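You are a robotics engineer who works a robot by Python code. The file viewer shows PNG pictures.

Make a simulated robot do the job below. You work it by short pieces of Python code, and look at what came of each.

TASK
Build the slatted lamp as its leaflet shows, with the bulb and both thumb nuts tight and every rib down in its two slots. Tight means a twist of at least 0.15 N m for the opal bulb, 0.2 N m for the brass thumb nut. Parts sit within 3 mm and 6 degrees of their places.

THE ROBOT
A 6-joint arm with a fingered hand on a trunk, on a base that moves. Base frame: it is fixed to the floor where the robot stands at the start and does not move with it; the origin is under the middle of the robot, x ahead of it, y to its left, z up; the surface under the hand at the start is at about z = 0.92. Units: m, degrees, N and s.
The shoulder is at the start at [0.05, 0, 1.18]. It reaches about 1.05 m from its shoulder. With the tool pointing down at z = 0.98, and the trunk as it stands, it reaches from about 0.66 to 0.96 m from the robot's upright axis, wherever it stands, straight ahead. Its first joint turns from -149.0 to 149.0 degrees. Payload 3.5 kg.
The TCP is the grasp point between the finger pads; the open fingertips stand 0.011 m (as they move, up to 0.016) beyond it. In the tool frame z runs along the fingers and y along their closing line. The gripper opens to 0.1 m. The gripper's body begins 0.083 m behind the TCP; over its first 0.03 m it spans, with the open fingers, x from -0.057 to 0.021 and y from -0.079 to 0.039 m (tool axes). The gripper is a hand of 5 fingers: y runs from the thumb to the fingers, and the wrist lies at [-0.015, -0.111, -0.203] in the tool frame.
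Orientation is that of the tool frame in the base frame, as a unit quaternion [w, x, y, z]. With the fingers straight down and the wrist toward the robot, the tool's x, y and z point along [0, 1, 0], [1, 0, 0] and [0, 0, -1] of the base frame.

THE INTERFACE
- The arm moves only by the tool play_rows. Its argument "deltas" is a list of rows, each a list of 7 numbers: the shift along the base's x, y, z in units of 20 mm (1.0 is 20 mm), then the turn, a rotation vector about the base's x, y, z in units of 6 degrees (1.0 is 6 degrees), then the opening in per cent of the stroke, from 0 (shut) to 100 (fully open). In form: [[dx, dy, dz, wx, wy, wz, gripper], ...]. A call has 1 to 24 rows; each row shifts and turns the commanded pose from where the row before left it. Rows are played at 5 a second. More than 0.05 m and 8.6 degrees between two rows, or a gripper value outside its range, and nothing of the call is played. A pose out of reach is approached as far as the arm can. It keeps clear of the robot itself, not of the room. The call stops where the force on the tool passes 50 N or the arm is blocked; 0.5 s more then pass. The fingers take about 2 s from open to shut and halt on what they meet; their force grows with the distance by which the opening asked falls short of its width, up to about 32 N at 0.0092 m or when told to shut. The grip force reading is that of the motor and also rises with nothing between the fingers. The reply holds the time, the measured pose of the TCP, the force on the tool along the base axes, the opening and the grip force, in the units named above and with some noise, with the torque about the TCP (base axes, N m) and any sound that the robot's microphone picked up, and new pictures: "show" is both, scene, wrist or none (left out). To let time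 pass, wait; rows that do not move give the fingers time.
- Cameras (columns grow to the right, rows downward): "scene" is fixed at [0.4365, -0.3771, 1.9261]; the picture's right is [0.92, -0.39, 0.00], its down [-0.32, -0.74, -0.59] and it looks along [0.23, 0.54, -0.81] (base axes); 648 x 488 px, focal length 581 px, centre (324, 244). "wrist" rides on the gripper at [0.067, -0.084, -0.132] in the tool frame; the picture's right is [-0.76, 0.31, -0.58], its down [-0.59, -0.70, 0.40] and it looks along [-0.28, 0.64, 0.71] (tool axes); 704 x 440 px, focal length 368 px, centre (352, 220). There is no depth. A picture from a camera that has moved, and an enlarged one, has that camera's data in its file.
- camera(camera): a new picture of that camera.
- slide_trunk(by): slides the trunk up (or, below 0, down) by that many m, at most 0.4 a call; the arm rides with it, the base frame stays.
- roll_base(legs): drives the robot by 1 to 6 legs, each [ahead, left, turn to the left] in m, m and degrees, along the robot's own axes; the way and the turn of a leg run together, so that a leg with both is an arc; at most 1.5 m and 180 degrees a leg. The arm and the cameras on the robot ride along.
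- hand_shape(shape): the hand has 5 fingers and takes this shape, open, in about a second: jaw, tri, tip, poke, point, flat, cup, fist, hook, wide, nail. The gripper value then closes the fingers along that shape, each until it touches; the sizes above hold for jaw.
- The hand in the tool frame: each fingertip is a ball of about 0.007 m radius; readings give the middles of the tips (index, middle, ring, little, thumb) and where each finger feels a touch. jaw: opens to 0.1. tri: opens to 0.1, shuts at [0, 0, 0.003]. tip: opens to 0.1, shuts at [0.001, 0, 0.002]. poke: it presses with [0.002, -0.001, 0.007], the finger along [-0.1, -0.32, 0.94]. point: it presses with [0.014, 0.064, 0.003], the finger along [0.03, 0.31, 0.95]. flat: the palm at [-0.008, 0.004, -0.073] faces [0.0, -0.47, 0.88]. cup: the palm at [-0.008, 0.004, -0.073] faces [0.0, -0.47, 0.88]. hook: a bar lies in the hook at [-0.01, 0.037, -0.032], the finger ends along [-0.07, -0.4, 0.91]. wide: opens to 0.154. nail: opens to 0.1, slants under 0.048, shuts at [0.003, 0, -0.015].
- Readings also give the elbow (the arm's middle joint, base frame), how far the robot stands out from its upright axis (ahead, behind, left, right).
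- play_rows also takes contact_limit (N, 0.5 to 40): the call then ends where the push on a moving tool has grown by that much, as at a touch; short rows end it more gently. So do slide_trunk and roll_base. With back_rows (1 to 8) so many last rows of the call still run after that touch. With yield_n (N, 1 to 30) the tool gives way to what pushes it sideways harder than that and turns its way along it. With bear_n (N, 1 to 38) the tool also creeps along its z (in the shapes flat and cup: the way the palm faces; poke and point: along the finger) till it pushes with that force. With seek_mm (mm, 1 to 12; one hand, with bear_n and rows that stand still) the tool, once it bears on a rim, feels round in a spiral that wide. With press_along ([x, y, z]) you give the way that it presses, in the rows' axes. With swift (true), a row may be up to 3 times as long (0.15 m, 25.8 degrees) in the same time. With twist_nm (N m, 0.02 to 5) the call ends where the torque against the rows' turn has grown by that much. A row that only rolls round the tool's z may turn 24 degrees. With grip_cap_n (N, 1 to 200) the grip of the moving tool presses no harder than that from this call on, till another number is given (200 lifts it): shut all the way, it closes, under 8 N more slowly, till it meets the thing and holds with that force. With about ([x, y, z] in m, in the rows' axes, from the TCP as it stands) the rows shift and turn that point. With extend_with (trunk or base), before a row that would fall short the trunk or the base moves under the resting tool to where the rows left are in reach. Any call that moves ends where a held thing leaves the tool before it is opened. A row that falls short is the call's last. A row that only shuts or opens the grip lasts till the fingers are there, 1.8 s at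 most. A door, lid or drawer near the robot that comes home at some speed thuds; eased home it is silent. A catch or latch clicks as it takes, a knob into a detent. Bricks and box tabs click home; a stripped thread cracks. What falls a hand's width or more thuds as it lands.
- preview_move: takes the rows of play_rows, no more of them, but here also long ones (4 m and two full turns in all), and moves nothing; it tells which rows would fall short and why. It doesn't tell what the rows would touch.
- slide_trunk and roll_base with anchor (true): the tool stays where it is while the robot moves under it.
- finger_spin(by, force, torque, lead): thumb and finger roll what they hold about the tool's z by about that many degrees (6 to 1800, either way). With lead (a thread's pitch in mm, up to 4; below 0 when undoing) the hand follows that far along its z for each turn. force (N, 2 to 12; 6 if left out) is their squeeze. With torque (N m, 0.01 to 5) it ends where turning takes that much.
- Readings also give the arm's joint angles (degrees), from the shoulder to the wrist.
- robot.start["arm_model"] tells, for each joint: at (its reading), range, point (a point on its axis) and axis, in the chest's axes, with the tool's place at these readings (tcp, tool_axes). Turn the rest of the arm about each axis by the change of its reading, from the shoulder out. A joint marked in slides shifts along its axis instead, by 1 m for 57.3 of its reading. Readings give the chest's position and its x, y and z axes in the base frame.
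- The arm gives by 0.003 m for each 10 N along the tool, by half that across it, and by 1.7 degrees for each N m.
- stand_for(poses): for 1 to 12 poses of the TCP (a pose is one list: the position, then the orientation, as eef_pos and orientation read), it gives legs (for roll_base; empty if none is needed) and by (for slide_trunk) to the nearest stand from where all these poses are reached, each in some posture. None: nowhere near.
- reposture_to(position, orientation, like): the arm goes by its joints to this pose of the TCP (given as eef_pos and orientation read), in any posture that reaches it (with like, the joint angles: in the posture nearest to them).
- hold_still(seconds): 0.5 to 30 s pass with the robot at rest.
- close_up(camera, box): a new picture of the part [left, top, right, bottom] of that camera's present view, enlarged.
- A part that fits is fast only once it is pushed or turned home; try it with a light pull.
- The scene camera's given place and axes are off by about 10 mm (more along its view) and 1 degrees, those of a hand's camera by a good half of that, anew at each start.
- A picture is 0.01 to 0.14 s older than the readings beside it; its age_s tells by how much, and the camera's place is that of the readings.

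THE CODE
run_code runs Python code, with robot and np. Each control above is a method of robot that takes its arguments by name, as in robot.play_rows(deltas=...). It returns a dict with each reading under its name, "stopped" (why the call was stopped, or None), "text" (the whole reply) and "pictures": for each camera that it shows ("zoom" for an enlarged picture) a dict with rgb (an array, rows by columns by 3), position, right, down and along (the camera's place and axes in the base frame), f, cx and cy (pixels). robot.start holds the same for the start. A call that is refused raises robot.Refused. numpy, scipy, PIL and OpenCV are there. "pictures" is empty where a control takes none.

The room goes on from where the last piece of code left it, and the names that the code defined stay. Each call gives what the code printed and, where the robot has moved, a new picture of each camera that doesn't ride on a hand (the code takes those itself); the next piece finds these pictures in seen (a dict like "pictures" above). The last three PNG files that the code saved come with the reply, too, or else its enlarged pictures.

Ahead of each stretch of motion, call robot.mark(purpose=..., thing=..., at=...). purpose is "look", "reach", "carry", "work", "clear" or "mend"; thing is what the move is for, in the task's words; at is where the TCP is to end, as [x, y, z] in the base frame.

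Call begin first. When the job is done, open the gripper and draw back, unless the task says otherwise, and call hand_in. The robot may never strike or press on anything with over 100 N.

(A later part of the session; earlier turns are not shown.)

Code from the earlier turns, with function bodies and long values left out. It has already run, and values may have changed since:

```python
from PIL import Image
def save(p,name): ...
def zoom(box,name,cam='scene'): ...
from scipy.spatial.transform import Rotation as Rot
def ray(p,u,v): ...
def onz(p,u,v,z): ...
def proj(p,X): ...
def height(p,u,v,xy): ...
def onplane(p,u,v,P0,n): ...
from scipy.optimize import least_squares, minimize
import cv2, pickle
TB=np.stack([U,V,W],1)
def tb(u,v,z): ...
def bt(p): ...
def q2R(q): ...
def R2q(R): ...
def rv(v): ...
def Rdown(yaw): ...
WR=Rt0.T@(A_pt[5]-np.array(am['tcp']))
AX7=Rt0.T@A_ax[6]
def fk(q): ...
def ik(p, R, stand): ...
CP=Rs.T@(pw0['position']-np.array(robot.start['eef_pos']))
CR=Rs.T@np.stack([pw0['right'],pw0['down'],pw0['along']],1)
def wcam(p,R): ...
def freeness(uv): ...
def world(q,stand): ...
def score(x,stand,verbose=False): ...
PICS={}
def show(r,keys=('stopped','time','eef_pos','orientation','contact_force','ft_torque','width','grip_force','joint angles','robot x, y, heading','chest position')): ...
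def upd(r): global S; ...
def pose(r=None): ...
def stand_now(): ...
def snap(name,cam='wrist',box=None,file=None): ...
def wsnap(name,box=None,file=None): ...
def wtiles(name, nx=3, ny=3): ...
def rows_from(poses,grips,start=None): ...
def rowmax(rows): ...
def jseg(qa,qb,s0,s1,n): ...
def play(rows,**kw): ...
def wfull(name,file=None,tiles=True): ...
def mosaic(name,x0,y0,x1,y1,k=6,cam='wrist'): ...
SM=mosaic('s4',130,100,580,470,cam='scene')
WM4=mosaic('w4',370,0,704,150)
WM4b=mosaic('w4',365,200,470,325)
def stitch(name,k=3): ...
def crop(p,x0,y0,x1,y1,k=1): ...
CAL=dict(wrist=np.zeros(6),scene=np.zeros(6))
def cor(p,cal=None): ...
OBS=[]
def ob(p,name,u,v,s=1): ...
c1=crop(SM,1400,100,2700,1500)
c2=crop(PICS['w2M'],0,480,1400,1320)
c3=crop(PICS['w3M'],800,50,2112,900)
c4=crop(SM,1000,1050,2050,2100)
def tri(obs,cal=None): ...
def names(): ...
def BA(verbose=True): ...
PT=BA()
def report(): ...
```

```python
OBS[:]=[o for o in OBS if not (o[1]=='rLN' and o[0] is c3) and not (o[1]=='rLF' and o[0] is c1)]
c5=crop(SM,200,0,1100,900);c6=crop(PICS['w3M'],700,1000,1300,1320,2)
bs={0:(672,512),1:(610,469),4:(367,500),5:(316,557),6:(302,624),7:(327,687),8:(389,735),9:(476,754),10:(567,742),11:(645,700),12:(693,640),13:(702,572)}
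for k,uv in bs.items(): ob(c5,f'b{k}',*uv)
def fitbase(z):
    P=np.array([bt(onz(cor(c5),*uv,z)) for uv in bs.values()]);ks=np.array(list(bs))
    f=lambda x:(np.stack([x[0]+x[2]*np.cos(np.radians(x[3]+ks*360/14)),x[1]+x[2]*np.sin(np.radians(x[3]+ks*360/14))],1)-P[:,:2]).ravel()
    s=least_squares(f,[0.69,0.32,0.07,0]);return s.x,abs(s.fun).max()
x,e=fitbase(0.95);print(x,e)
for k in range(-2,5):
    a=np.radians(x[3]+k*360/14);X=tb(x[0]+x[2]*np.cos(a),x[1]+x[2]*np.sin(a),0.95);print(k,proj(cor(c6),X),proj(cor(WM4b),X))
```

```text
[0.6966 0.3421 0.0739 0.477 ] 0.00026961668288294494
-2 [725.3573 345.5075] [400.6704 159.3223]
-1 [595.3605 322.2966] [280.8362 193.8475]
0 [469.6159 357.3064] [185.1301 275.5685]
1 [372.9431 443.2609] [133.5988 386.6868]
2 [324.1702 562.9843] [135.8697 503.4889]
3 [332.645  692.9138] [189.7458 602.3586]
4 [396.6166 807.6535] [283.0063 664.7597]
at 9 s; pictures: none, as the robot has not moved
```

```python
ob(c6,'b13',612,342);ob(c6,'b0',486,378);ob(WM4b,'b0',216,270);ob(WM4b,'b1',165,381)
WM4b_pts={2:(167,499),3:(220,598)}
for k,uv in WM4b_pts.items(): ob(WM4b,f'b{k}',*uv)
def BA2(verbose=True,extra=None):
    N=[n for n in names() if not n.startswith('b') and not n.startswith('rib')]
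    X0=np.array([tri([(p,u,v) for p,m,u,v in OBS if m==n]) for n in N])
    N2=N+[f'b{k}' for k in range(14)]+[f'rib{k}' for k in range(1,15)];idx={n:i for i,n in enumerate(N2)}
    groups={}
    for p,n,u,v in OBS:
        if n in idx: groups.setdefault(id(p),(p,[],[]));groups[id(p)][1].append(idx[n]);groups[id(p)][2].append((u,v))
    def pts(x):
        b=x[12:17];a=np.radians(b[4]+np.arange(14)*360/14)
        B=np.stack([b[0]+b[3]*np.cos(a),b[1]+b[3]*np.sin(a),b[2]+0*a],1)@TB.T
        rb=np.c_[x[18:46].reshape(14,2),np.full(14,x[17])]@TB.T
        return np.r_[x[46:].reshape(-1,3),B,rb]/1000
    def res(x):
        cal=dict(wrist=x[:6],scene=x[6:12]);X=pts(x);out=[]
        for p,ii,uv in groups.values(): out.append((proj(cor(p,cal),X[ii])-np.array(uv)).ravel()/0.7)
        if extra: out.append(extra(cal))
        out.append(x[:3]/4);out.append(x[3:6]/0.4);out.append(x[6:9]/10);out.append(x[9:12]/0.8)
        return np.concatenate(out)
    x0=np.r_[CAL['wrist'],CAL['scene'],[696,342,955,73,0.5],1168,np.array([[968,143-28.1*i] for i in range(14)]).ravel(),X0.ravel()*1000]
    s=least_squares(res,x0,loss='soft_l1',f_scale=1.5)
    CAL['wrist']=s.x[:6];CAL['scene']=s.x[6:12];cov=np.linalg.inv(s.jac.T@s.jac)
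    if verbose: print('rms',np.sqrt(np.mean(s.fun[:-12]**2)),'max',abs(s.fun[:-12]).max(),'\nwrist',s.x[:6],'\nscene',s.x[6:12],'\nbase',s.x[12:18],'\nsd',np.sqrt(np.diag(cov))[:18])
    X=pts(s.x);return {n:X[i] for n,i in idx.items()},s.x[12:17]
PT,BASE=BA2()
for n in ['rib1','rib7','rib14','nut2','matC','h0','h1','r3','r10','rRF','rRN']: print(n,bt(PT[n]))
zb=BASE[2]/1000;C5=cor(c5);cb=tb(BASE[0]/1000,BASE[1]/1000,zb)
a=onz(C5,568,677,zb);print('rodA',bt(a),bt(height(C5,509,246,a)),'rodB',bt(onz(C5,437,522,zb)))
print('socket top',bt(height(C5,491,523,cb)))
print('base rim',[np.linalg.norm(onz(C5,*uv,zb)-cb) for uv in [(234,620),(773,595),(505,406),(490,810)]])
e_=onz(C5,490,810,zb);print('base bottom',height(C5,497,861,e_))
```

```text
rms 1.3965966162270624 max 11.178823785028271 
wrist [-5.1049 -4.9882 -2.7308 -0.2597 -0.5398  0.0456] 
scene [ 0.3254 -1.4989  9.6739  0.7485 -0.4254 -0.3853] 
base [ 693.3887  334.3809  956.4919   73.1957    0.6738 1167.7151] 
sd [0.6997 0.5821 2.054  0.0677 0.0323 0.1241 1.728  1.7693 1.6716 0.0789 0.0668 0.1291 0.6932 0.4995 2.5201 0.1115 0.1498 2.0108]
rib1 [0.966  0.1427 1.1677]
rib7 [ 0.9681 -0.0263  1.1677]
rib14 [ 0.9706 -0.2233  1.1677]
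nut2 [ 1.0231 -0.031   0.9394]
matC [ 1.0719 -0.2422  0.9211]
h0 [ 0.762  -0.051   0.9467]
h1 [ 0.7613 -0.1438  0.9482]
r3 [ 0.8342 -0.0979  0.9352]
r10 [ 0.6898 -0.097   0.9587]
rRF [ 0.9748 -0.2432  1.1513]
rRN [ 0.9475 -0.2426  1.1488]
rodA [0.6935 0.2883 0.9565] [0.6944 0.2878 1.1652] rodB [0.6923 0.3808 0.9565]
socket top [0.6935 0.3343 0.9968]
base rim [np.float64(0.09764177743064496), np.float64(0.09885642739539573), np.float64(0.0975391771744876), np.float64(0.09825499715252714)]
base bottom [0.5715 0.3816 0.9271]
at 9 s; pictures: none, as the robot has not moved
```

```python
def report(th=1.0):
    g={}
    for p,n,u,v in OBS:
        if n in PT:
            e=proj(cor(p),PT[n])-(u,v)
            if abs(e).max()>th: g.setdefault((tuple(np.round(p['position'],3).tolist()),round(p['f'])),[]).append((n,e.round(1).tolist()))
    for k,v in g.items(): print(k,v)
report()
```

```text
((0.436, -0.377, 1.926), 3488) [('rLN', [1.8, -0.1])]
((0.753, -0.08, 1.405), 811) [('rib12', [1.1, 0.6]), ('rib9', [1.2, 0.6])]
((0.874, 0.485, 1.498), 2211) [('r2', [-0.2, -1.1]), ('b1', [-0.6, 1.1])]
((0.906, 0.342, 1.494), 1106) [('rib6', [-1.2, -0.3])]
((0.839, 0.08, 1.451), 1106) [('r0', [-0.8, 1.9]), ('r2', [-1.3, 0.2])]
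((0.906, 0.342, 1.494), 2211) [('b13', [7.8, -4.2]), ('b0', [7.4, -4.8])]
at 9 s; pictures: none, as the robot has not moved
```

```python
for n,z in PICS.items():
    if n.startswith('w3') or n in('w2','w2_t22','w4','w4_t22'): print(n,z['position'],z['along'],z['right'],z['age_s'])
save(crop(SM,1000,720,1350,1070,2),'z1.png');save(crop(SM,180,280,420,460,3),'z2.png')
c7=cor(c4)
for top,bot in [((458,643),(415,910)),((737,450),(655,735))]:
    b=onz(c7,*bot,0.9255);print('sleeve',bt(b),bt(height(c7,*top,b)))
print('nut1',bt(onz(cor(PICS['zA']),100,191,0.938)))
```

```text
w2 [0.8392 0.0801 1.4508] [ 0.4574 -0.0654 -0.8869] [ 0.3047 -0.9254  0.2254] 0.121
w2_t22 [0.8392 0.0801 1.4508] [ 0.4574 -0.0654 -0.8869] [ 0.3047 -0.9254  0.2254] 0.121
w3 [0.906  0.3417 1.4939] [ 0.0014  0.0249 -0.9997] [-0.2833 -0.9587 -0.0243] 0.135
w3_t00 [0.906  0.3417 1.4939] [ 0.0014  0.0249 -0.9997] [-0.2833 -0.9587 -0.0243] 0.135
w3_t01 [0.906  0.3417 1.4939] [ 0.0014  0.0249 -0.9997] [-0.2833 -0.9587 -0.0243] 0.135
w3_t02 [0.906  0.3417 1.4939] [ 0.0014  0.0249 -0.9997] [-0.2833 -0.9587 -0.0243] 0.135
w3_t10 [0.906  0.3417 1.4939] [ 0.0014  0.0249 -0.9997] [-0.2833 -0.9587 -0.0243] 0.135
w3_t11 [0.906  0.3417 1.4939] [ 0.0014  0.0249 -0.9997] [-0.2833 -0.9587 -0.0243] 0.135
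w3_t12 [0.906  0.3417 1.4939] [ 0.0014  0.0249 -0.9997] [-0.2833 -0.9587 -0.0243] 0.135
w3_t20 [0.906  0.3417 1.4939] [ 0.0014  0.0249 -0.9997] [-0.2833 -0.9587 -0.0243] 0.135
w3_t21 [0.906  0.3417 1.4939] [ 0.0014  0.0249 -0.9997] [-0.2833 -0.9587 -0.0243] 0.135
w3_t22 [0.906  0.3417 1.4939] [ 0.0014  0.0249 -0.9997] [-0.2833 -0.9587 -0.0243] 0.135
w4 [0.8738 0.4854 1.4984] [-0.2207  0.0522 -0.974 ] [-0.6481 -0.7541  0.1063] 0.115
w4_t22 [0.8738 0.4854 1.4984] [-0.2207  0.0522 -0.974 ] [-0.6481 -0.7541  0.1063] 0.115
w3M [0.906  0.3417 1.4939] [ 0.0014  0.0249 -0.9997] [-0.2833 -0.9587 -0.0243] 0.135
sleeve [ 0.6091 -0.2083  0.9255] [ 0.6092 -0.2084  1.1133]
sleeve [ 0.6995 -0.2072  0.9255] [ 0.6996 -0.2074  1.1122]
nut1 [0.6369 0.5506 0.938 ]
at 9 s; pictures: z1.png, z2.png
```

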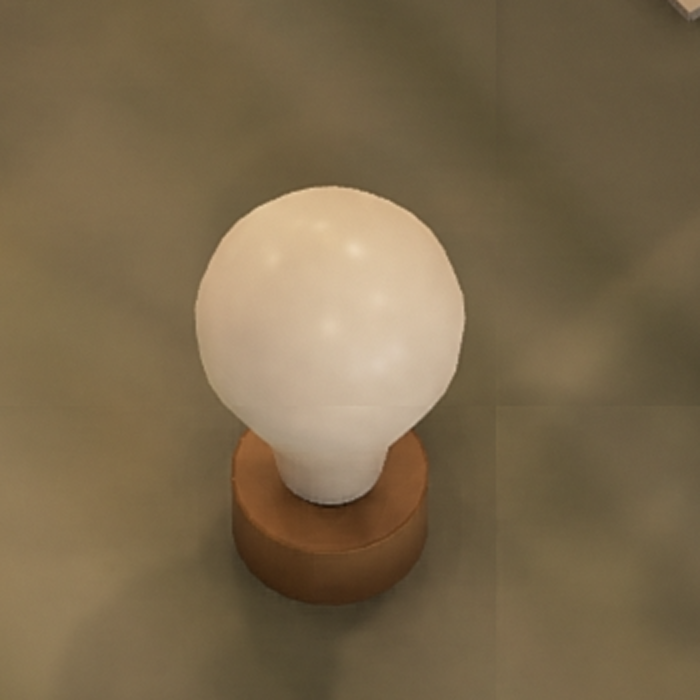

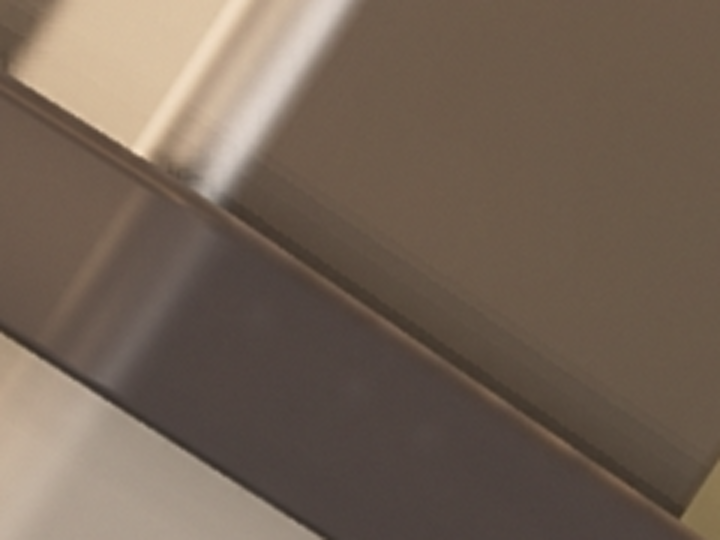

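```python
robot.mark(purpose='reach',thing='opal bulb',at=[0.70,0.265,0.995])
r=upd(robot.hand_shape(shape='tip'));print(r['text'])
wfull('w5','z1.png')
snap('hz',cam='scene',box=[285,0,393,81],file='z2.png')
```

```text
time: 9.4
eef_pos: [0.8139, 0.5159, 1.3415]
orientation: [-0.403, 0.91, 0.095, 0.002]
contact_force: [0.3, -0.3, -0.1]
ft_torque: [0.01, -0.01, 0.01]
width: 0.0998
grip_force: 0.1
shape: tip
fingertips: [[0.0004, 0.0544, 0.0007], [-0.009, -0.0093, -0.0259], [-0.0253, -0.0152, -0.0386], [-0.0353, -0.0138, -0.039], [0.0, -0.0582, 0.0028]]
joint angles: [-17.2, 118.5, 0.0, 18.1, 8.8, -110.6, 112.9]
elbow: [0.7173, 0.3901, 1.5132]
trunk travel left (down, up): [-0.675, 0.035]
robot x, y, heading: [0.137, 0.0787, 12.3]
stands out: [0.822, 0.337, 0.334, 0.31]
chest position: [0.1369, 0.0809, 1.1802]
chest axes: [[0.9769, 0.2137, 0.0004], [-0.2137, 0.9769, -0.0011], [-0.0006, 0.001, 1.0]]
at 9 s; pictures: scene, z1.png, z2.png
```

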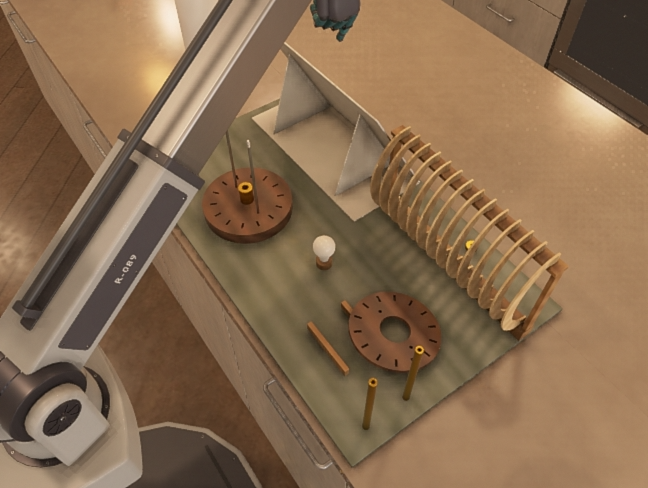

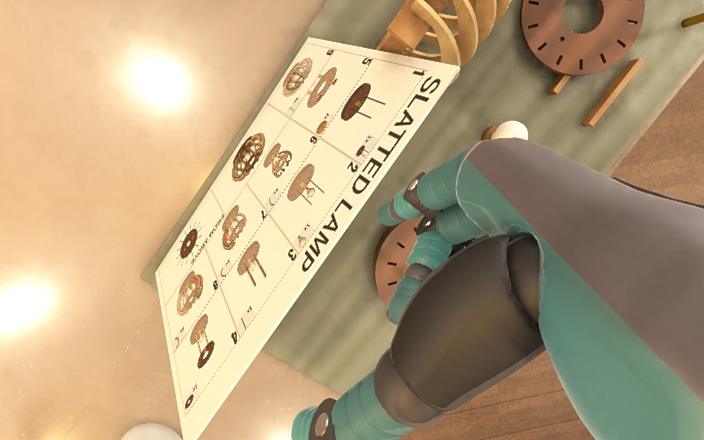

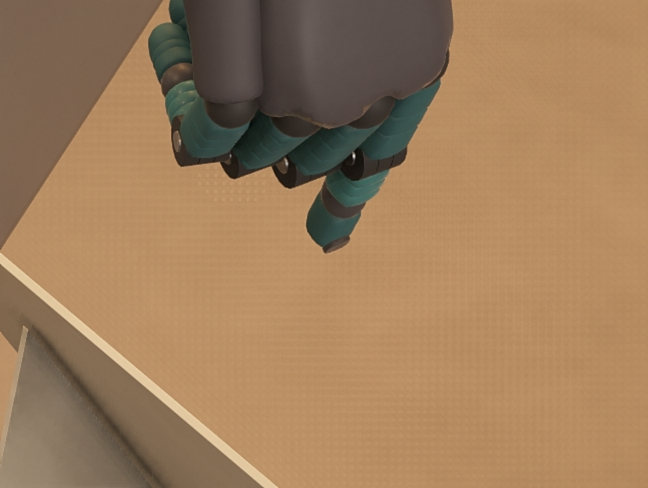

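```python
FT_jo=np.array(robot.start['fingertips']);FT_js=np.array([[0.006,0.007,0.002],[-0.011,0.007,0.004],[-0.027,0.008,0],[-0.043,0.009,-0.012],[0,-0.008,0.003]]);FT_to=np.array(S['fingertips'])
def chain(o,a,n,L,ang):
    P=[np.array(o)];t=0
    for l,q in zip(L,ang):
        t+=q;P.append(P[-1]+l*(np.cos(t)*a+np.sin(t)*n))
    return np.array(P)
def handframe(h):
    a=np.array([0,np.cos(h[3]),np.sin(h[3])]);n=np.array([0,-np.sin(h[3]),np.cos(h[3])]);return np.array(h[:3]),a,n,np.array([1.,0,0])
def finger(h,i,q):
    o,a,n,x=handframe(h);tl=h[4]
    if i==0:
        a2=np.cos(q[2])*a+np.sin(q[2])*x;return chain(o+0.025*x,a2,n,[0.048,0.026,tl],[q[0],q[1],1.045*q[1]])
    if i==1: return chain(o,a,n,[0.05,0.032,tl],[q[0],q[1],1.045*q[1]])
    Rf=Rot.from_rotvec(a*h[5]).as_matrix();piv=o-0.0184*x+0.006*n
    if i==2: oo=piv+Rf@(-0.0039*x-0.006*n)-h[6]*a;L=[0.05,0.032,tl]
    else: oo=piv+Rf@(-0.0254*x-0.006*n)-h[7]*a;L=[0.0445,0.022,tl]
    return chain(oo,a,Rf@n,L,[q[0],1.359*q[0],1.42*q[0]])
def resid(x):
    h=x[:8];q=x[8:];out=[]
    out+= [finger(h,1,[0.798,1.334])[-1]-FT_to[1],finger(h,2,[0.98])[-1]-FT_to[2],finger(h,3,[0.98])[-1]-FT_to[3]]
    out+= [finger(h,0,q[0:3])[-1]-FT_jo[0],finger(h,0,q[3:6])[-1]-FT_js[0],finger(h,0,q[6:9])[-1]-FT_to[0]]
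    out+= [finger(h,1,q[9:11])[-1]-FT_jo[1],finger(h,1,q[11:13])[-1]-FT_js[1]]
    out+= [finger(h,2,q[13:14])[-1]-FT_jo[2],finger(h,2,q[14:15])[-1]-FT_js[2],finger(h,3,q[15:16])[-1]-FT_jo[3],finger(h,3,q[16:17])[-1]-FT_js[3]]
    return np.r_[np.concatenate(out)*1000,(h[3]-0.49)*20]
x0=np.r_[-0.011,0.012,-0.08,0.49,0.012,0.0,0.004,0.013,[0.3,0.3,0,0.7,0.5,0,0.3,0.3,0,0.3,0.4,0.7,0.6,0.3,0.6,0.3,0.6]]
s=least_squares(resid,x0);HP=s.x[:8];print(s.x,s.fun.round(1))
for i,q in [(0,s.x[14:17]),(1,[0.798,1.334]),(2,[0.98]),(3,[0.98])]: print(finger(HP,i,q))
```

```text
[-0.0091  0.019  -0.0789  0.5641  0.0128  0.1696  0.0034  0.0082  0.5757  0.0002 -0.1321  0.8808  0.435  -0.291   0.5775  0.     -0.2109  0.3236  0.4132
  0.7473  0.6834  0.2936  0.614   0.2172  0.5723] [ -0.1   2.3  -0.7   2.8  -3.7   4.7 -10.4  -1.7  -2.4   0.   -0.1  -0.2   0.   -0.    0.    0.3  -0.7  -1.5   2.6  -0.   -0.    1.9   0.    0.    2.8   0.6
   0.6   6.5   1.3  -2.5  -5.4   1.2   4.   -1.    0.8  -2.    1.5]
[[ 0.0159  0.019  -0.0789]
 [ 0.0075  0.0382 -0.0357]
 [ 0.0029  0.0486 -0.0123]
 [ 0.0007  0.0537 -0.0008]]
[[-0.0091  0.019  -0.0789]
 [-0.0091  0.0293 -0.03  ]
 [-0.0091  0.0005 -0.0162]
 [-0.0091 -0.007  -0.0266]]
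[[-0.0323  0.0157 -0.08  ]
 [-0.0253  0.0174 -0.0306]
 [-0.0213 -0.0133 -0.0224]
 [-0.0225 -0.0189 -0.0339]]
[[-0.0535  0.0097 -0.0795]
 [-0.0473  0.0112 -0.0355]
 [-0.0445 -0.0099 -0.0299]
 [-0.0457 -0.0155 -0.0414]]
at 9 s; pictures: none, as the robot has not moved
```

```python
def finger(h,i,q,sp):
    o,a,n,x=handframe(h);tl=h[4]
    if i==0:
        s=h[8]+0.5*sp;a2=np.cos(s)*a+np.sin(s)*x;return chain(o+h[11]*x,a2,n,[0.048,0.026,tl],[q[0],q[1],1.045*q[1]])
    if i==1:
        a2=np.cos(h[12])*a+np.sin(h[12])*x;return chain(o,a2,n,[0.05,0.032,tl],[q[0],q[1],1.045*q[1]])
    Rf=Rot.from_rotvec(a*h[5]).as_matrix();piv=o-0.0184*x+0.006*n
    if i==2: oo=piv+Rf@(-0.0039*x-0.006*n)-h[6]*a;L=[0.05,0.032,tl];s=h[9]-0.5*sp
    else: oo=piv+Rf@(-0.0254*x-0.006*n)-h[7]*a;L=[0.0445,0.022,tl];s=h[10]-sp
    return chain(oo,Rf@(np.cos(s)*a+np.sin(s)*x),Rf@n,L,[q[0],1.359*q[0],1.42*q[0]])
def resid(x):
    h=x[:13];sj,st=x[13:15];q=x[15:];out=[]
    out+= [finger(h,1,[0.798,1.334],st)[-1]-FT_to[1],finger(h,2,q[14:15],st)[-1]-FT_to[2],finger(h,3,q[15:16],st)[-1]-FT_to[3]]
    out+= [finger(h,0,q[0:2],sj)[-1]-FT_jo[0],finger(h,0,q[2:4],sj)[-1]-FT_js[0],finger(h,0,q[4:6],st)[-1]-FT_to[0]]
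    out+= [finger(h,1,q[6:8],sj)[-1]-FT_jo[1],finger(h,1,q[8:10],sj)[-1]-FT_js[1]]
    out+= [finger(h,2,q[10:11],sj)[-1]-FT_jo[2],finger(h,2,q[11:12],sj)[-1]-FT_js[2],finger(h,3,q[12:13],sj)[-1]-FT_jo[3],finger(h,3,q[13:14],sj)[-1]-FT_js[3]]
    return np.r_[np.concatenate(out)*1000,(h[3]-0.49)*20,(h[11]-0.025)*300,st*10,h[8:11]*3,h[12]*10,(q[14:16]-0.98)*10,(h[4]-0.011)*300]
x0=np.r_[-0.011,0.012,-0.08,0.49,0.012,0.2,0.004,0.013,0,0,0,0.025,0,0.15,0,[0.4,0.3,0.7,0.5,0.4,0.3,0.3,0.4,0.7,0.6,0.3,0.6,0.3,0.6,0.98,0.98]]
s=least_squares(resid,x0);HP=s.x[:13];HQ=s.x[15:];SPJ,SPT=s.x[13:15];print(s.x,s.fun.round(1))
def fing_to(i,tip,sp):
    f=lambda q:(finger(HP,i,q,sp)[-1]-tip)*1000
    q=least_squares(f,[0.5,0.5] if i<2 else [0.6],bounds=(0,1.5)).x;P=finger(HP,i,q,sp);P[1:]+=np.outer([0.4,0.8,1],np.asarray(tip)-P[-1]);return P
THB=np.array([0.002,-0.046,-0.100])
def thumb_to(tip):
    tip=np.asarray(tip);L=[0.0485,0.03,0.0245];ex=np.array([0,0,1.]);ey=np.array([0,1.,0])
    f=lambda q:(chain(THB,ex,ey,L,[q[0],q[1],1.43*q[1]])[-1]-tip)[1:]*1000
    q=least_squares(f,[-0.2,0.2],bounds=([-1.5,0],[1.5,1.2])).x;P=chain(THB,ex,ey,L,[q[0],q[1],1.43*q[1]]);P[1:]+=np.outer([0.4,0.8,1],tip-P[-1]);return P
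def seg(a,b,ra,rb,st=0.004):
    n=max(2,int(np.linalg.norm(b-a)/st)+1);t=np.linspace(0,1,n)[:,None];return np.c_[a+(b-a)*t,ra+(rb-ra)*t]
def handmodel(tips,shape='tip'):
    sp=SPJ if shape in('jaw','tri') else SPT;out=[];lab=[]
    def add(x,l): out.append(x);lab.extend([l]*len(x))
    o,a,n,x=handframe(HP)
    for i in range(4):
        P=fing_to(i,tips[i],sp)
        for j,(ra,rb) in enumerate([(0.010,0.0095),(0.009,0.0075),(0.0075,0.007)]): add(seg(P[j],P[j+1],ra,rb),f'f{i}{j}')
        add(seg(P[0]-0.012*a,o-0.085*a+(P[0]-o)@x*x*0.6+0.004*n,0.013,0.02),'palm')
    P=thumb_to(tips[4])
    for j,(ra,rb) in enumerate([(0.016,0.012),(0.0105,0.0095),(0.009,0.007)]): add(seg(P[j],P[j+1],ra,rb),f't{j}')
    add(seg(WR+AX7*0.085,WR+AX7*0.03,0.038,0.045,0.01),'flange');add(np.r_[WR,0.06][None],'wrist');add(np.r_[CP-CR[:,2]*0.012,0.025][None],'cam')
    return np.concatenate(out),np.array(lab)
def overlay(p,M,pos,R,name,skip=()):
    c=cor(p);im=np.ascontiguousarray(np.asarray(p['rgb']).copy());X=pos+M[0][:,:3]@R.T;uv=proj(c,X);d=(X-c['position'])@c['along']
    m=np.zeros(im.shape[:2],np.uint8)
    for l in set(M[1]):
        if l in skip: continue
        m[:]=0
        for (u,v),r_,dd in zip(uv[M[1]==l],M[0][M[1]==l,3],d[M[1]==l]):
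            if dd>0.03 and abs(u)<5000 and abs(v)<5000: cv2.circle(m,(int(u),int(v)),int(r_*c['f']/dd),1,-1)
        cs,_=cv2.findContours(m,cv2.RETR_EXTERNAL,cv2.CHAIN_APPROX_NONE);cv2.drawContours(im,cs,-1,(255,255,0) if l[0]=='f' else (255,0,0),1)
    Image.fromarray(im).save(name)
HM=handmodel(S['fingertips']);stitch('w5')
overlay(crop(PICS['w5M'],800,380,1900,1320),HM,*pose(),'z1.png',skip=('cam','wrist','flange','palm'));overlay(PICS['hz'],HM,*pose(),'z2.png')
```

```text
[-0.0082  0.02   -0.0787  0.6045  0.012   0.1504  0.0008  0.0116 -0.1037  0.0441  0.2746  0.0157 -0.0513  0.2016 -0.0314  0.5769 -0.0464  0.8765  0.4326
  0.5556  0.      0.7832 -0.4053  0.7349  0.6674  0.2897  0.6198  0.1936  0.5378  1.0398  0.8548] [ 0.5  1.7 -0.9  1.7 -3.2  0.3 -7.1 -1.1  3.4  1.   0.   0.   1.4  0.   0.  -1.6 -0.5 -0.8 -0.4 -0.  -0.   1.   0.   0.  -1.6  0.7  3.3  4.1  1.2 -1.6 -0.3
  0.1  0.2  1.4  1.2 -3.8  2.3 -2.8 -0.3 -0.3  0.1  0.8 -0.5  0.6 -1.3  0.3]
at 9 s; pictures: z1.png, z2.png
```

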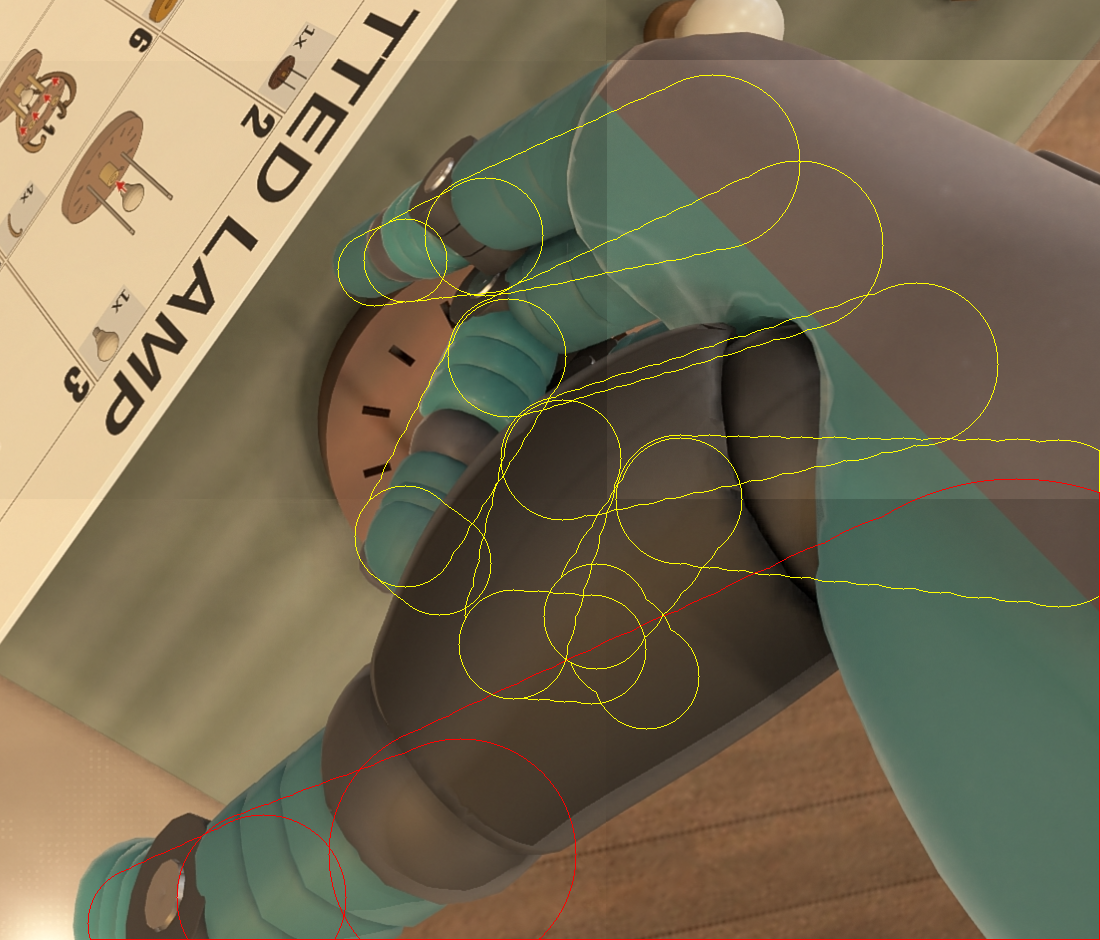

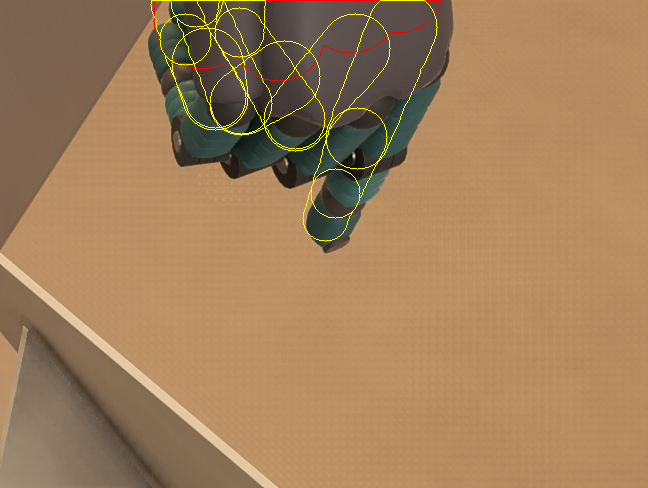

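```python
cw=cor(crop(PICS['w5M'],800,380,1900,1320));cs_=cor(PICS['hz']);pos,R=pose()
def tool_proj(c,X): return proj(c,pos+np.asarray(X)@R.T)
for n,a,b in [('index',(438,173),(355,158)),('middle',(485,290),(282,168))]:
    s=least_squares(lambda X:np.r_[tool_proj(cw,X/1000+[0.009,0,0])-a,tool_proj(cs_,X/1000-[0.009,0,0])-b],[0,30,-30]);print(n,s.x,s.fun)
print('tip idx',tool_proj(cw,FT_to[0]),tool_proj(cs_,FT_to[0]),'thumb',tool_proj(cw,FT_to[4]))
def on_toolx(c,u,v,x):
    X=onplane(c,u,v,pos+R[:,0]*x,R[:,0]);return (R.T@(X-pos)*1000).round(1)
print('thumb DIP pin',on_toolx(cw,163,895,0.008),'thumb PIP',on_toolx(cw,450,775,0.0),'thumb base',on_toolx(cw,780,480,0.0))
print('mid DIP',on_toolx(cw,450,440,-0.009),'mid tip',on_toolx(cw,405,545,-0.009),'index DIP',on_toolx(cw,400,243,0.003))
print('ring PIP',on_toolx(cs_,228,160,-0.036),'little PIP',on_toolx(cs_,178,140,-0.052))
for n,uv,x in [('iM',(425,60),0.012),('mM',(368,95),-0.012),('rM',(295,112),-0.032),('lM',(230,100),-0.05)]: print(n,on_toolx(cs_,*uv,x))
```

```text
index [  6.5678  42.7376 -35.377 ] [-0.8008 -4.051  -7.7898 -1.5721]
middle [-12.1623  36.6817 -28.5829] [-0.4818 -3.0789 -5.4966 -1.6839]
tip idx [374.5565 269.5765] [325.4719 218.1996] thumb [144.1021 923.1481]
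thumb DIP pin [  8.  -58.1 -14. ] thumb PIP [  0.  -43.6 -46.8] thumb base [  0.  -19.7 -82.3]
mid DIP [ -9.   13.1 -21.5] mid tip [ -9.   -4.1 -17.2] index DIP [ 3.  53.  -9.7]
ring PIP [-36.   29.8 -32.1] little PIP [-52.   19.9 -41.6]
iM [ 12.  30. -75.]
mM [-12.   32.7 -82.3]
rM [-32.   28.5 -77.3]
lM [-50.   18.9 -80.5]
at 9 s; pictures: none, as the robot has not moved
```

```python
def resid2(x):
    h=x[:13];sj,st=x[13:15];q=x[15:]
    r_=resid(x);r_[-1]=(h[4]-0.017)*300;r_[36]=(h[3]-0.49)*5
    return np.r_[r_,finger(h,0,q[4:6],st)[1]*1000-[6.5,42.7,-35.4],finger(h,1,[0.798,1.334],st)[1]*1000-[-12,36.7,-28.6],(finger(h,2,q[14:15],st)[1]*1000-[-33,28,-31])*0.3,(finger(h,3,q[15:16],st)[1]*1000-[-49,19,-40])*0.3]
s=least_squares(resid2,x0);HP=s.x[:13];HQ=s.x[15:];SPJ,SPT=s.x[13:15];print(s.x,s.fun.round(1))
THB=np.array([0.0,-0.019,-0.087])
def thumb_to(tip):
    tip=np.asarray(tip);L=[0.0485,0.03,0.021];ex=np.array([0,0,1.]);ey=np.array([0,1.,0])
    f=lambda q:(chain(THB,ex,ey,L,[q[0],q[1],1.43*q[1]])[-1]-tip)[1:]*1000
    q=least_squares(f,[-0.4,0.2],bounds=([-1.5,0],[1.5,1.2])).x;P=chain(THB,ex,ey,L,[q[0],q[1],1.43*q[1]]);P[1:]+=np.outer([0.4,0.8,1],tip-P[-1]);return P
HM=handmodel(S['fingertips'])
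for i in range(4): print(fing_to(i,FT_to[i],SPT).round(4).tolist())
print(thumb_to(FT_to[4]))
m=~np.isin(HM[1],['cam','wrist','flange']);print((HM[0][m,:3]-HM[0][m,3:]).min(0),(HM[0][m,:3]+HM[0][m,3:]).max(0))
overlay(crop(PICS['w5M'],800,380,1900,1320),HM,*pose(),'z1.png',skip=('cam','wrist','flange','palm'));overlay(PICS['hz'],HM,*pose(),'z2.png')
cb_=cor(crop(SM,1000,720,1350,1070,2));cw4=cor(WM4)
Bc=tri([(cb_,330.5,320),(cw4,645/0.75,607/0.75)]);print('bulb',bt(Bc),'r',134.5/cb_['f']*np.linalg.norm(Bc-cb_['position']))
hb=onz(cb_,330,528,0.9255);print('holder bottom',bt(hb),'top',bt(height(cb_,330,477,hb)),'bulb',bt(height(cb_,330.5,320,hb)))
```

```text
[-0.0089  0.0222 -0.0786  0.5683  0.0141  0.1615  0.0039  0.0148 -0.129   0.0028  0.2026  0.0194 -0.0479  0.1332 -0.0242  0.3973  0.343   0.8886  0.4901
  0.5526  0.0988  0.2783  0.5216  0.7619  0.6949  0.3049  0.6195  0.209   0.5374  1.0099  0.8409] [-0.2  4.6 -1.6  2.  -2.2  0.6 -8.1 -1.   3.2 -0.2 -0.  -0.   2.5  0.1  0.1 -0.   0.5  1.6 -0.7 -0.  -0.   0.6  0.   0.  -1.8  0.5  3.1  4.1  1.6 -2.3 -0.5
  0.3  0.6  1.3  1.2 -3.8  0.4 -1.7 -0.2 -0.4  0.   0.6 -0.5  0.3 -1.4 -0.9 -1.8  0.  -0.2  1.4 -4.4 -1.1  2.4 -2.8  0.1  2.3 -1.2 -0.2]
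[[0.0105, 0.0222, -0.0786], [0.0043, 0.0473, -0.0382], [0.0015, 0.0545, -0.0133], [0.0004, 0.0544, 0.0007]]
[[-0.0089, 0.0222, -0.0786], [-0.0105, 0.0287, -0.0291], [-0.0096, -0.0001, -0.0152], [-0.009, -0.0093, -0.0259]]
[[-0.0321, 0.0186, -0.0801], [-0.0257, 0.0191, -0.0307], [-0.0233, -0.0113, -0.0253], [-0.0253, -0.0152, -0.0386]]
[[-0.0534, 0.0075, -0.0831], [-0.0382, 0.0153, -0.0421], [-0.0337, -0.0024, -0.031], [-0.0353, -0.0138, -0.039]]
[[ 0.     -0.019  -0.087 ]
 [ 0.     -0.0449 -0.046 ]
 [ 0.     -0.0559 -0.0181]
 [ 0.     -0.0582  0.0028]]
[-0.0664 -0.0716 -0.141 ] [0.0235 0.062  0.0098]
bulb [0.746  0.1122 0.9877] r 0.0223625998679053
holder bottom [0.7459 0.114  0.9255] top [0.7459 0.114  0.9408] bulb [0.7461 0.1139 0.986 ]
at 9 s; pictures: z1.png, z2.png
```

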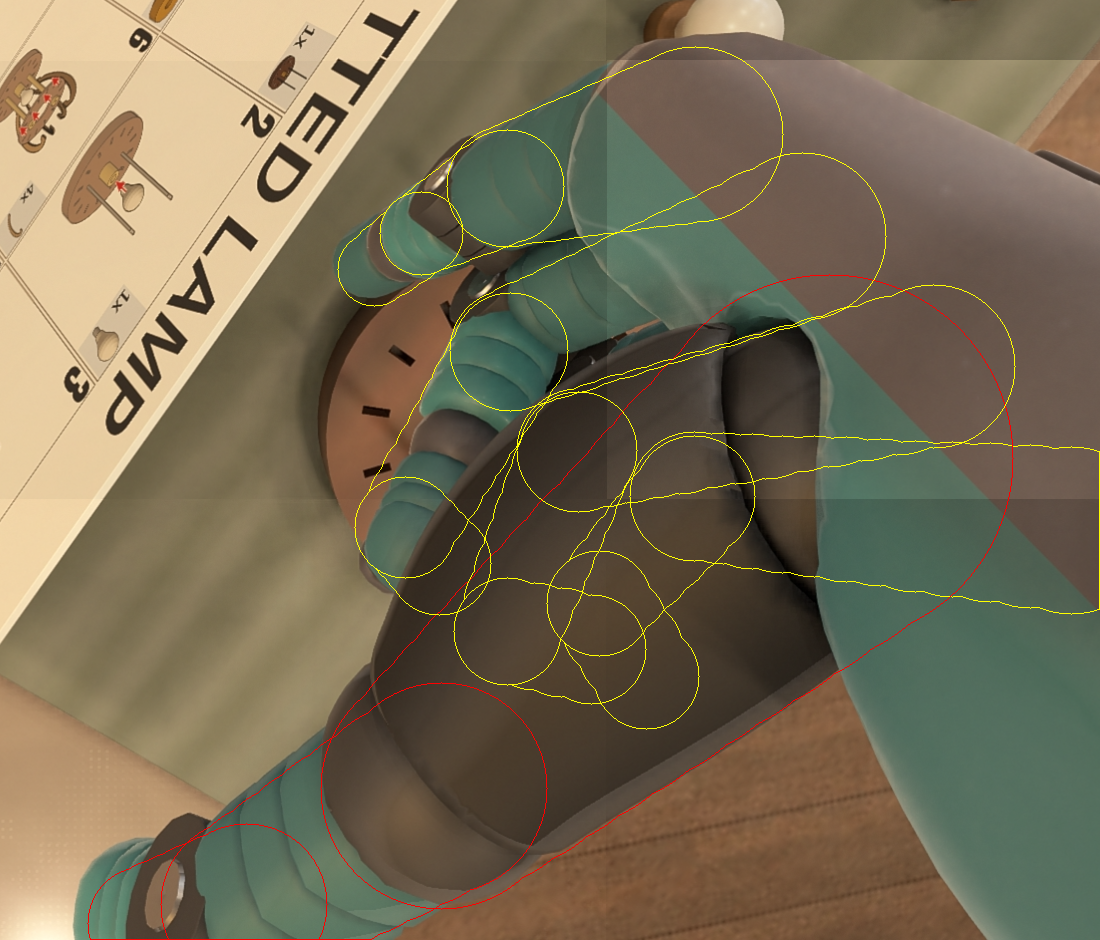

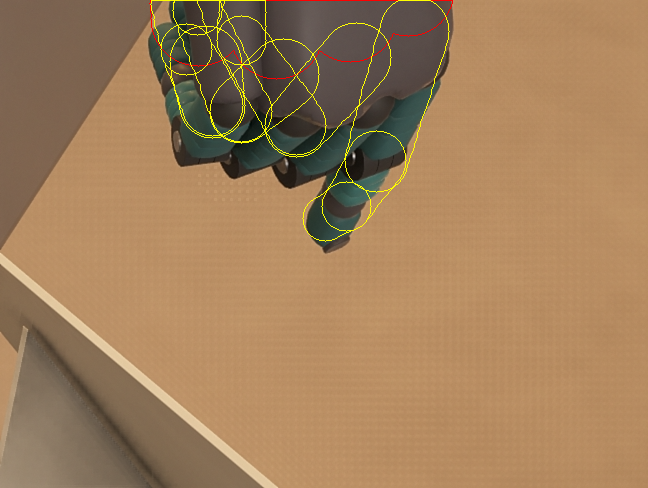

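```python
save(crop(PICS['w0'],250,0,704,440,3),'z1.png')
save(crop(PICS['w2M'],1200,0,2112,700),'z2.png')
save(crop(PICS['w1'],300,0,704,440,3),'z3.png')
c0=cor(PICS['w0']);cS=cor(PICS['s0']);cw2=cor(PICS['w2'])
print('near edge',[bt(onz(cS,*uv,.921)) for uv in [(17,0),(128,168),(343,487)]],[bt(onz(c0,*uv,.921)) for uv in [(0,360),(290,420)]])
print('far edge',[bt(onz(cS,*uv,.921)) for uv in [(440,0),(647,133)]])
print('end',[bt(onz(c0,*uv,.921)) for uv in [(378,190),(395,20),(370,0)]],[bt(onz(cw2,*uv,.921)) for uv in [(582,62),(603,170),(340,0)]])
```

```text
near edge [array([0.5347, 1.4959, 0.921 ]), array([0.524 , 0.6125, 0.921 ]), array([ 0.5192, -0.2652,  0.921 ])] [array([ 0.5343, -0.3242,  0.921 ]), array([ 0.5399, -0.6289,  0.921 ])]
far edge [array([1.62  , 0.7346, 0.921 ]), array([ 1.6374, -0.0183,  0.921 ])]
end [array([ 0.9713, -0.7147,  0.921 ]), array([ 1.6195, -0.6933,  0.921 ]), array([ 1.6137, -0.5995,  0.921 ])] [array([ 1.6419, -0.7113,  0.921 ]), array([ 1.3211, -0.7024,  0.921 ]), array([ 1.6166, -0.1001,  0.921 ])]
at 9 s; pictures: z1.png, z2.png, z3.png
```

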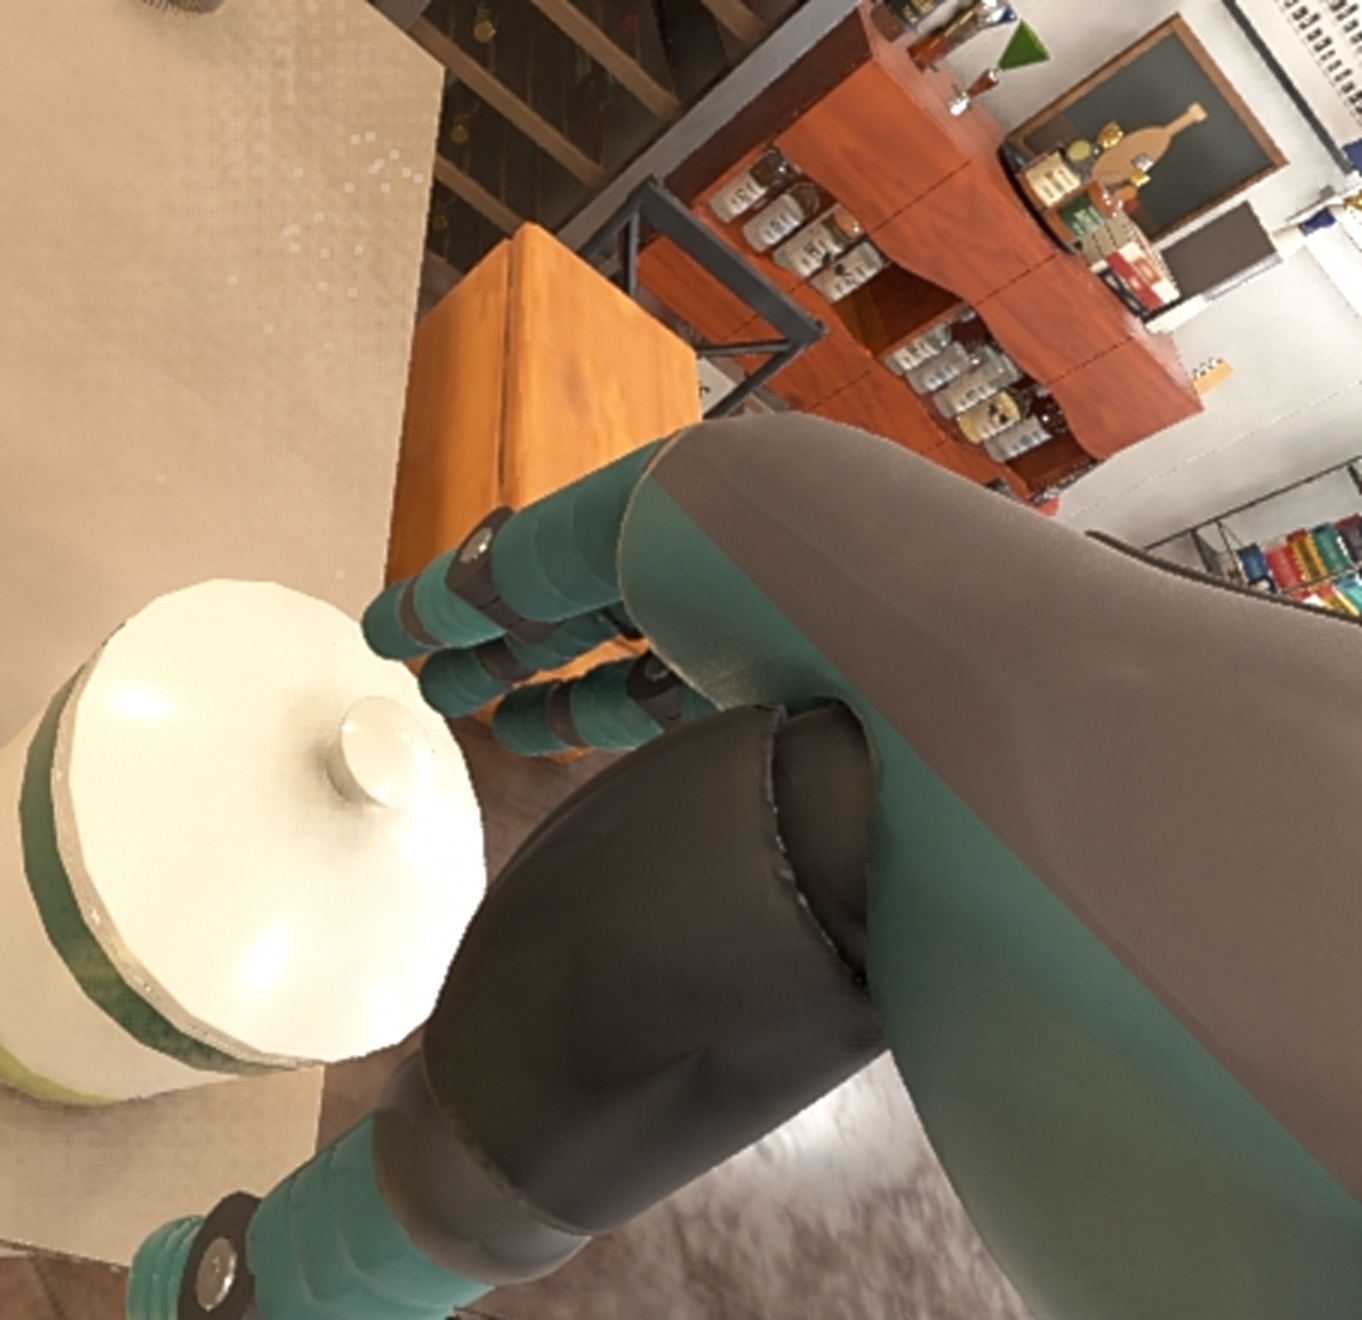

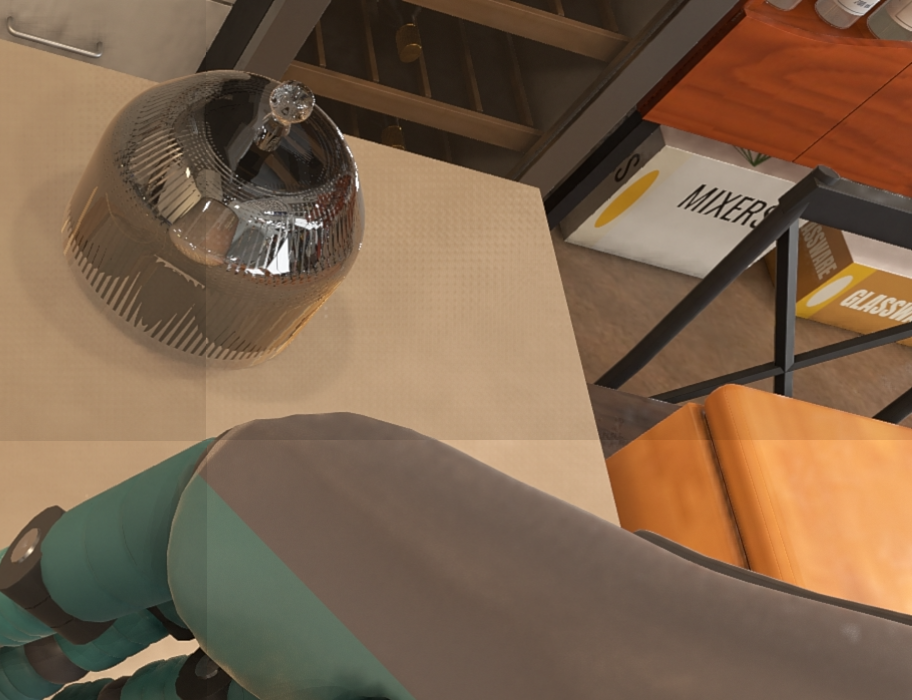

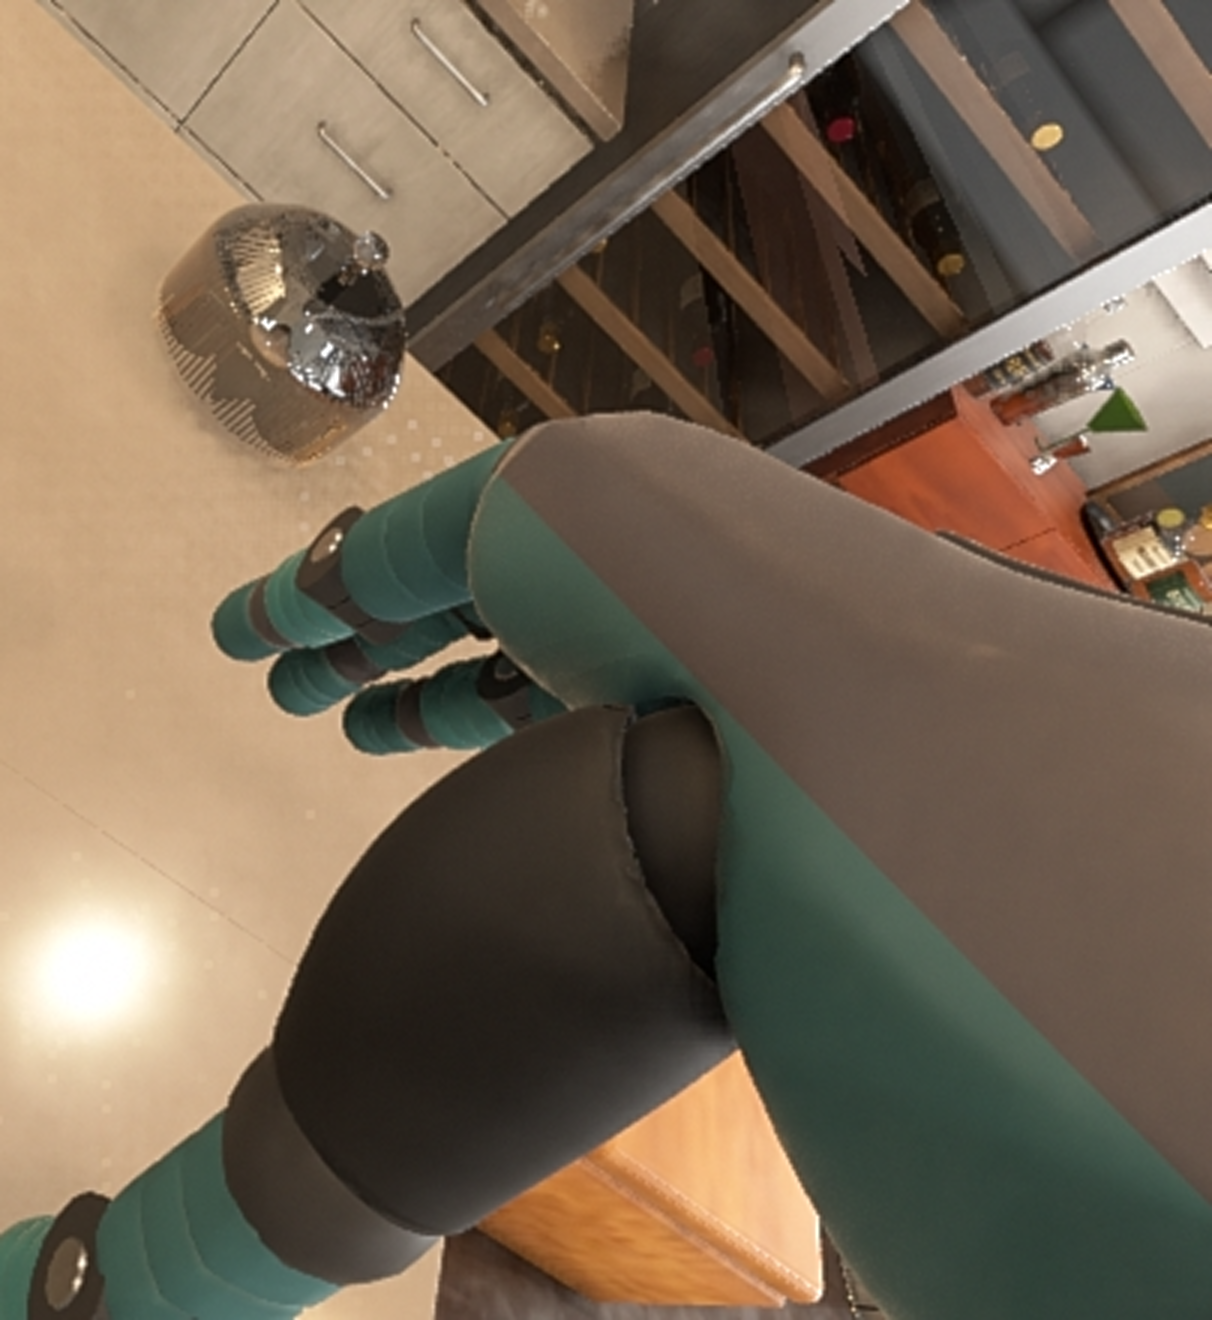

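```python
a0=crop(PICS['w0'],250,0,704,440,3);a2=crop(PICS['w2M'],1200,0,2112,700);a1=crop(PICS['w1'],300,0,704,440,3)
X=tri([(a0,525,226),(a2,722,386)]);print('far-left top',bt(X),proj(cor(a0),X),proj(cor(a2),X));h=X[2]
print('top w0',[bt(onz(cor(a0),*uv,h)) for uv in [(695,350),(515,500),(700,420)]])
print('top w1',[bt(onz(cor(a1),*uv,h)) for uv in [(818,1290),(600,1150),(820,1220)]])
print('chair top',bt(tri([(a0,655,180),(a2,822,172)])))
print('jar knob',bt(height(cor(a0),385,750,onz(cor(a0),150,930,0.92))),'pot',bt(tri([(a1,368,250),(a2,292,103)])))
print('floor w0',[bt(onz(cor(a0),*uv,0)) for uv in [(480,730),(470,1315),(1030,1315),(880,1050),(330,1080)]])
print('floor w2',[bt(onz(cor(a2),*uv,0)) for uv in [(565,240),(700,280),(910,345)]])
```

```text
far-left top [ 1.4536 -0.8173  0.9309] [527.4343 224.6951] [718.4202 388.1166]
top w0 [array([ 1.4691, -1.0579,  0.9309]), array([ 1.0979, -0.8194,  0.9309]), array([ 1.3624, -1.0567,  0.9309])]
top w1 [array([ 1.0534, -1.0721,  0.9309]), array([ 1.0415, -0.8326,  0.9309]), array([ 1.1058, -1.0807,  0.9309])]
chair top [ 1.7816 -1.0354  0.9128]
jar knob [ 0.6956 -0.5922  1.122 ] pot [ 1.4546 -0.3867  1.0515]
floor w0 [array([ 1.6366, -1.5963,  0.    ]), array([ 0.6573, -1.6495,  0.    ]), array([ 0.9136, -3.2612,  0.    ]), array([ 1.3642, -2.825 ,  0.    ]), array([ 0.9131, -1.3522,  0.    ])]
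floor w2 [array([ 2.868 , -1.7982,  0.    ]), array([ 2.8611, -2.1428,  0.    ]), array([ 2.8403, -2.7043,  0.    ])]
at 9 s; pictures: none, as the robot has not moved
```

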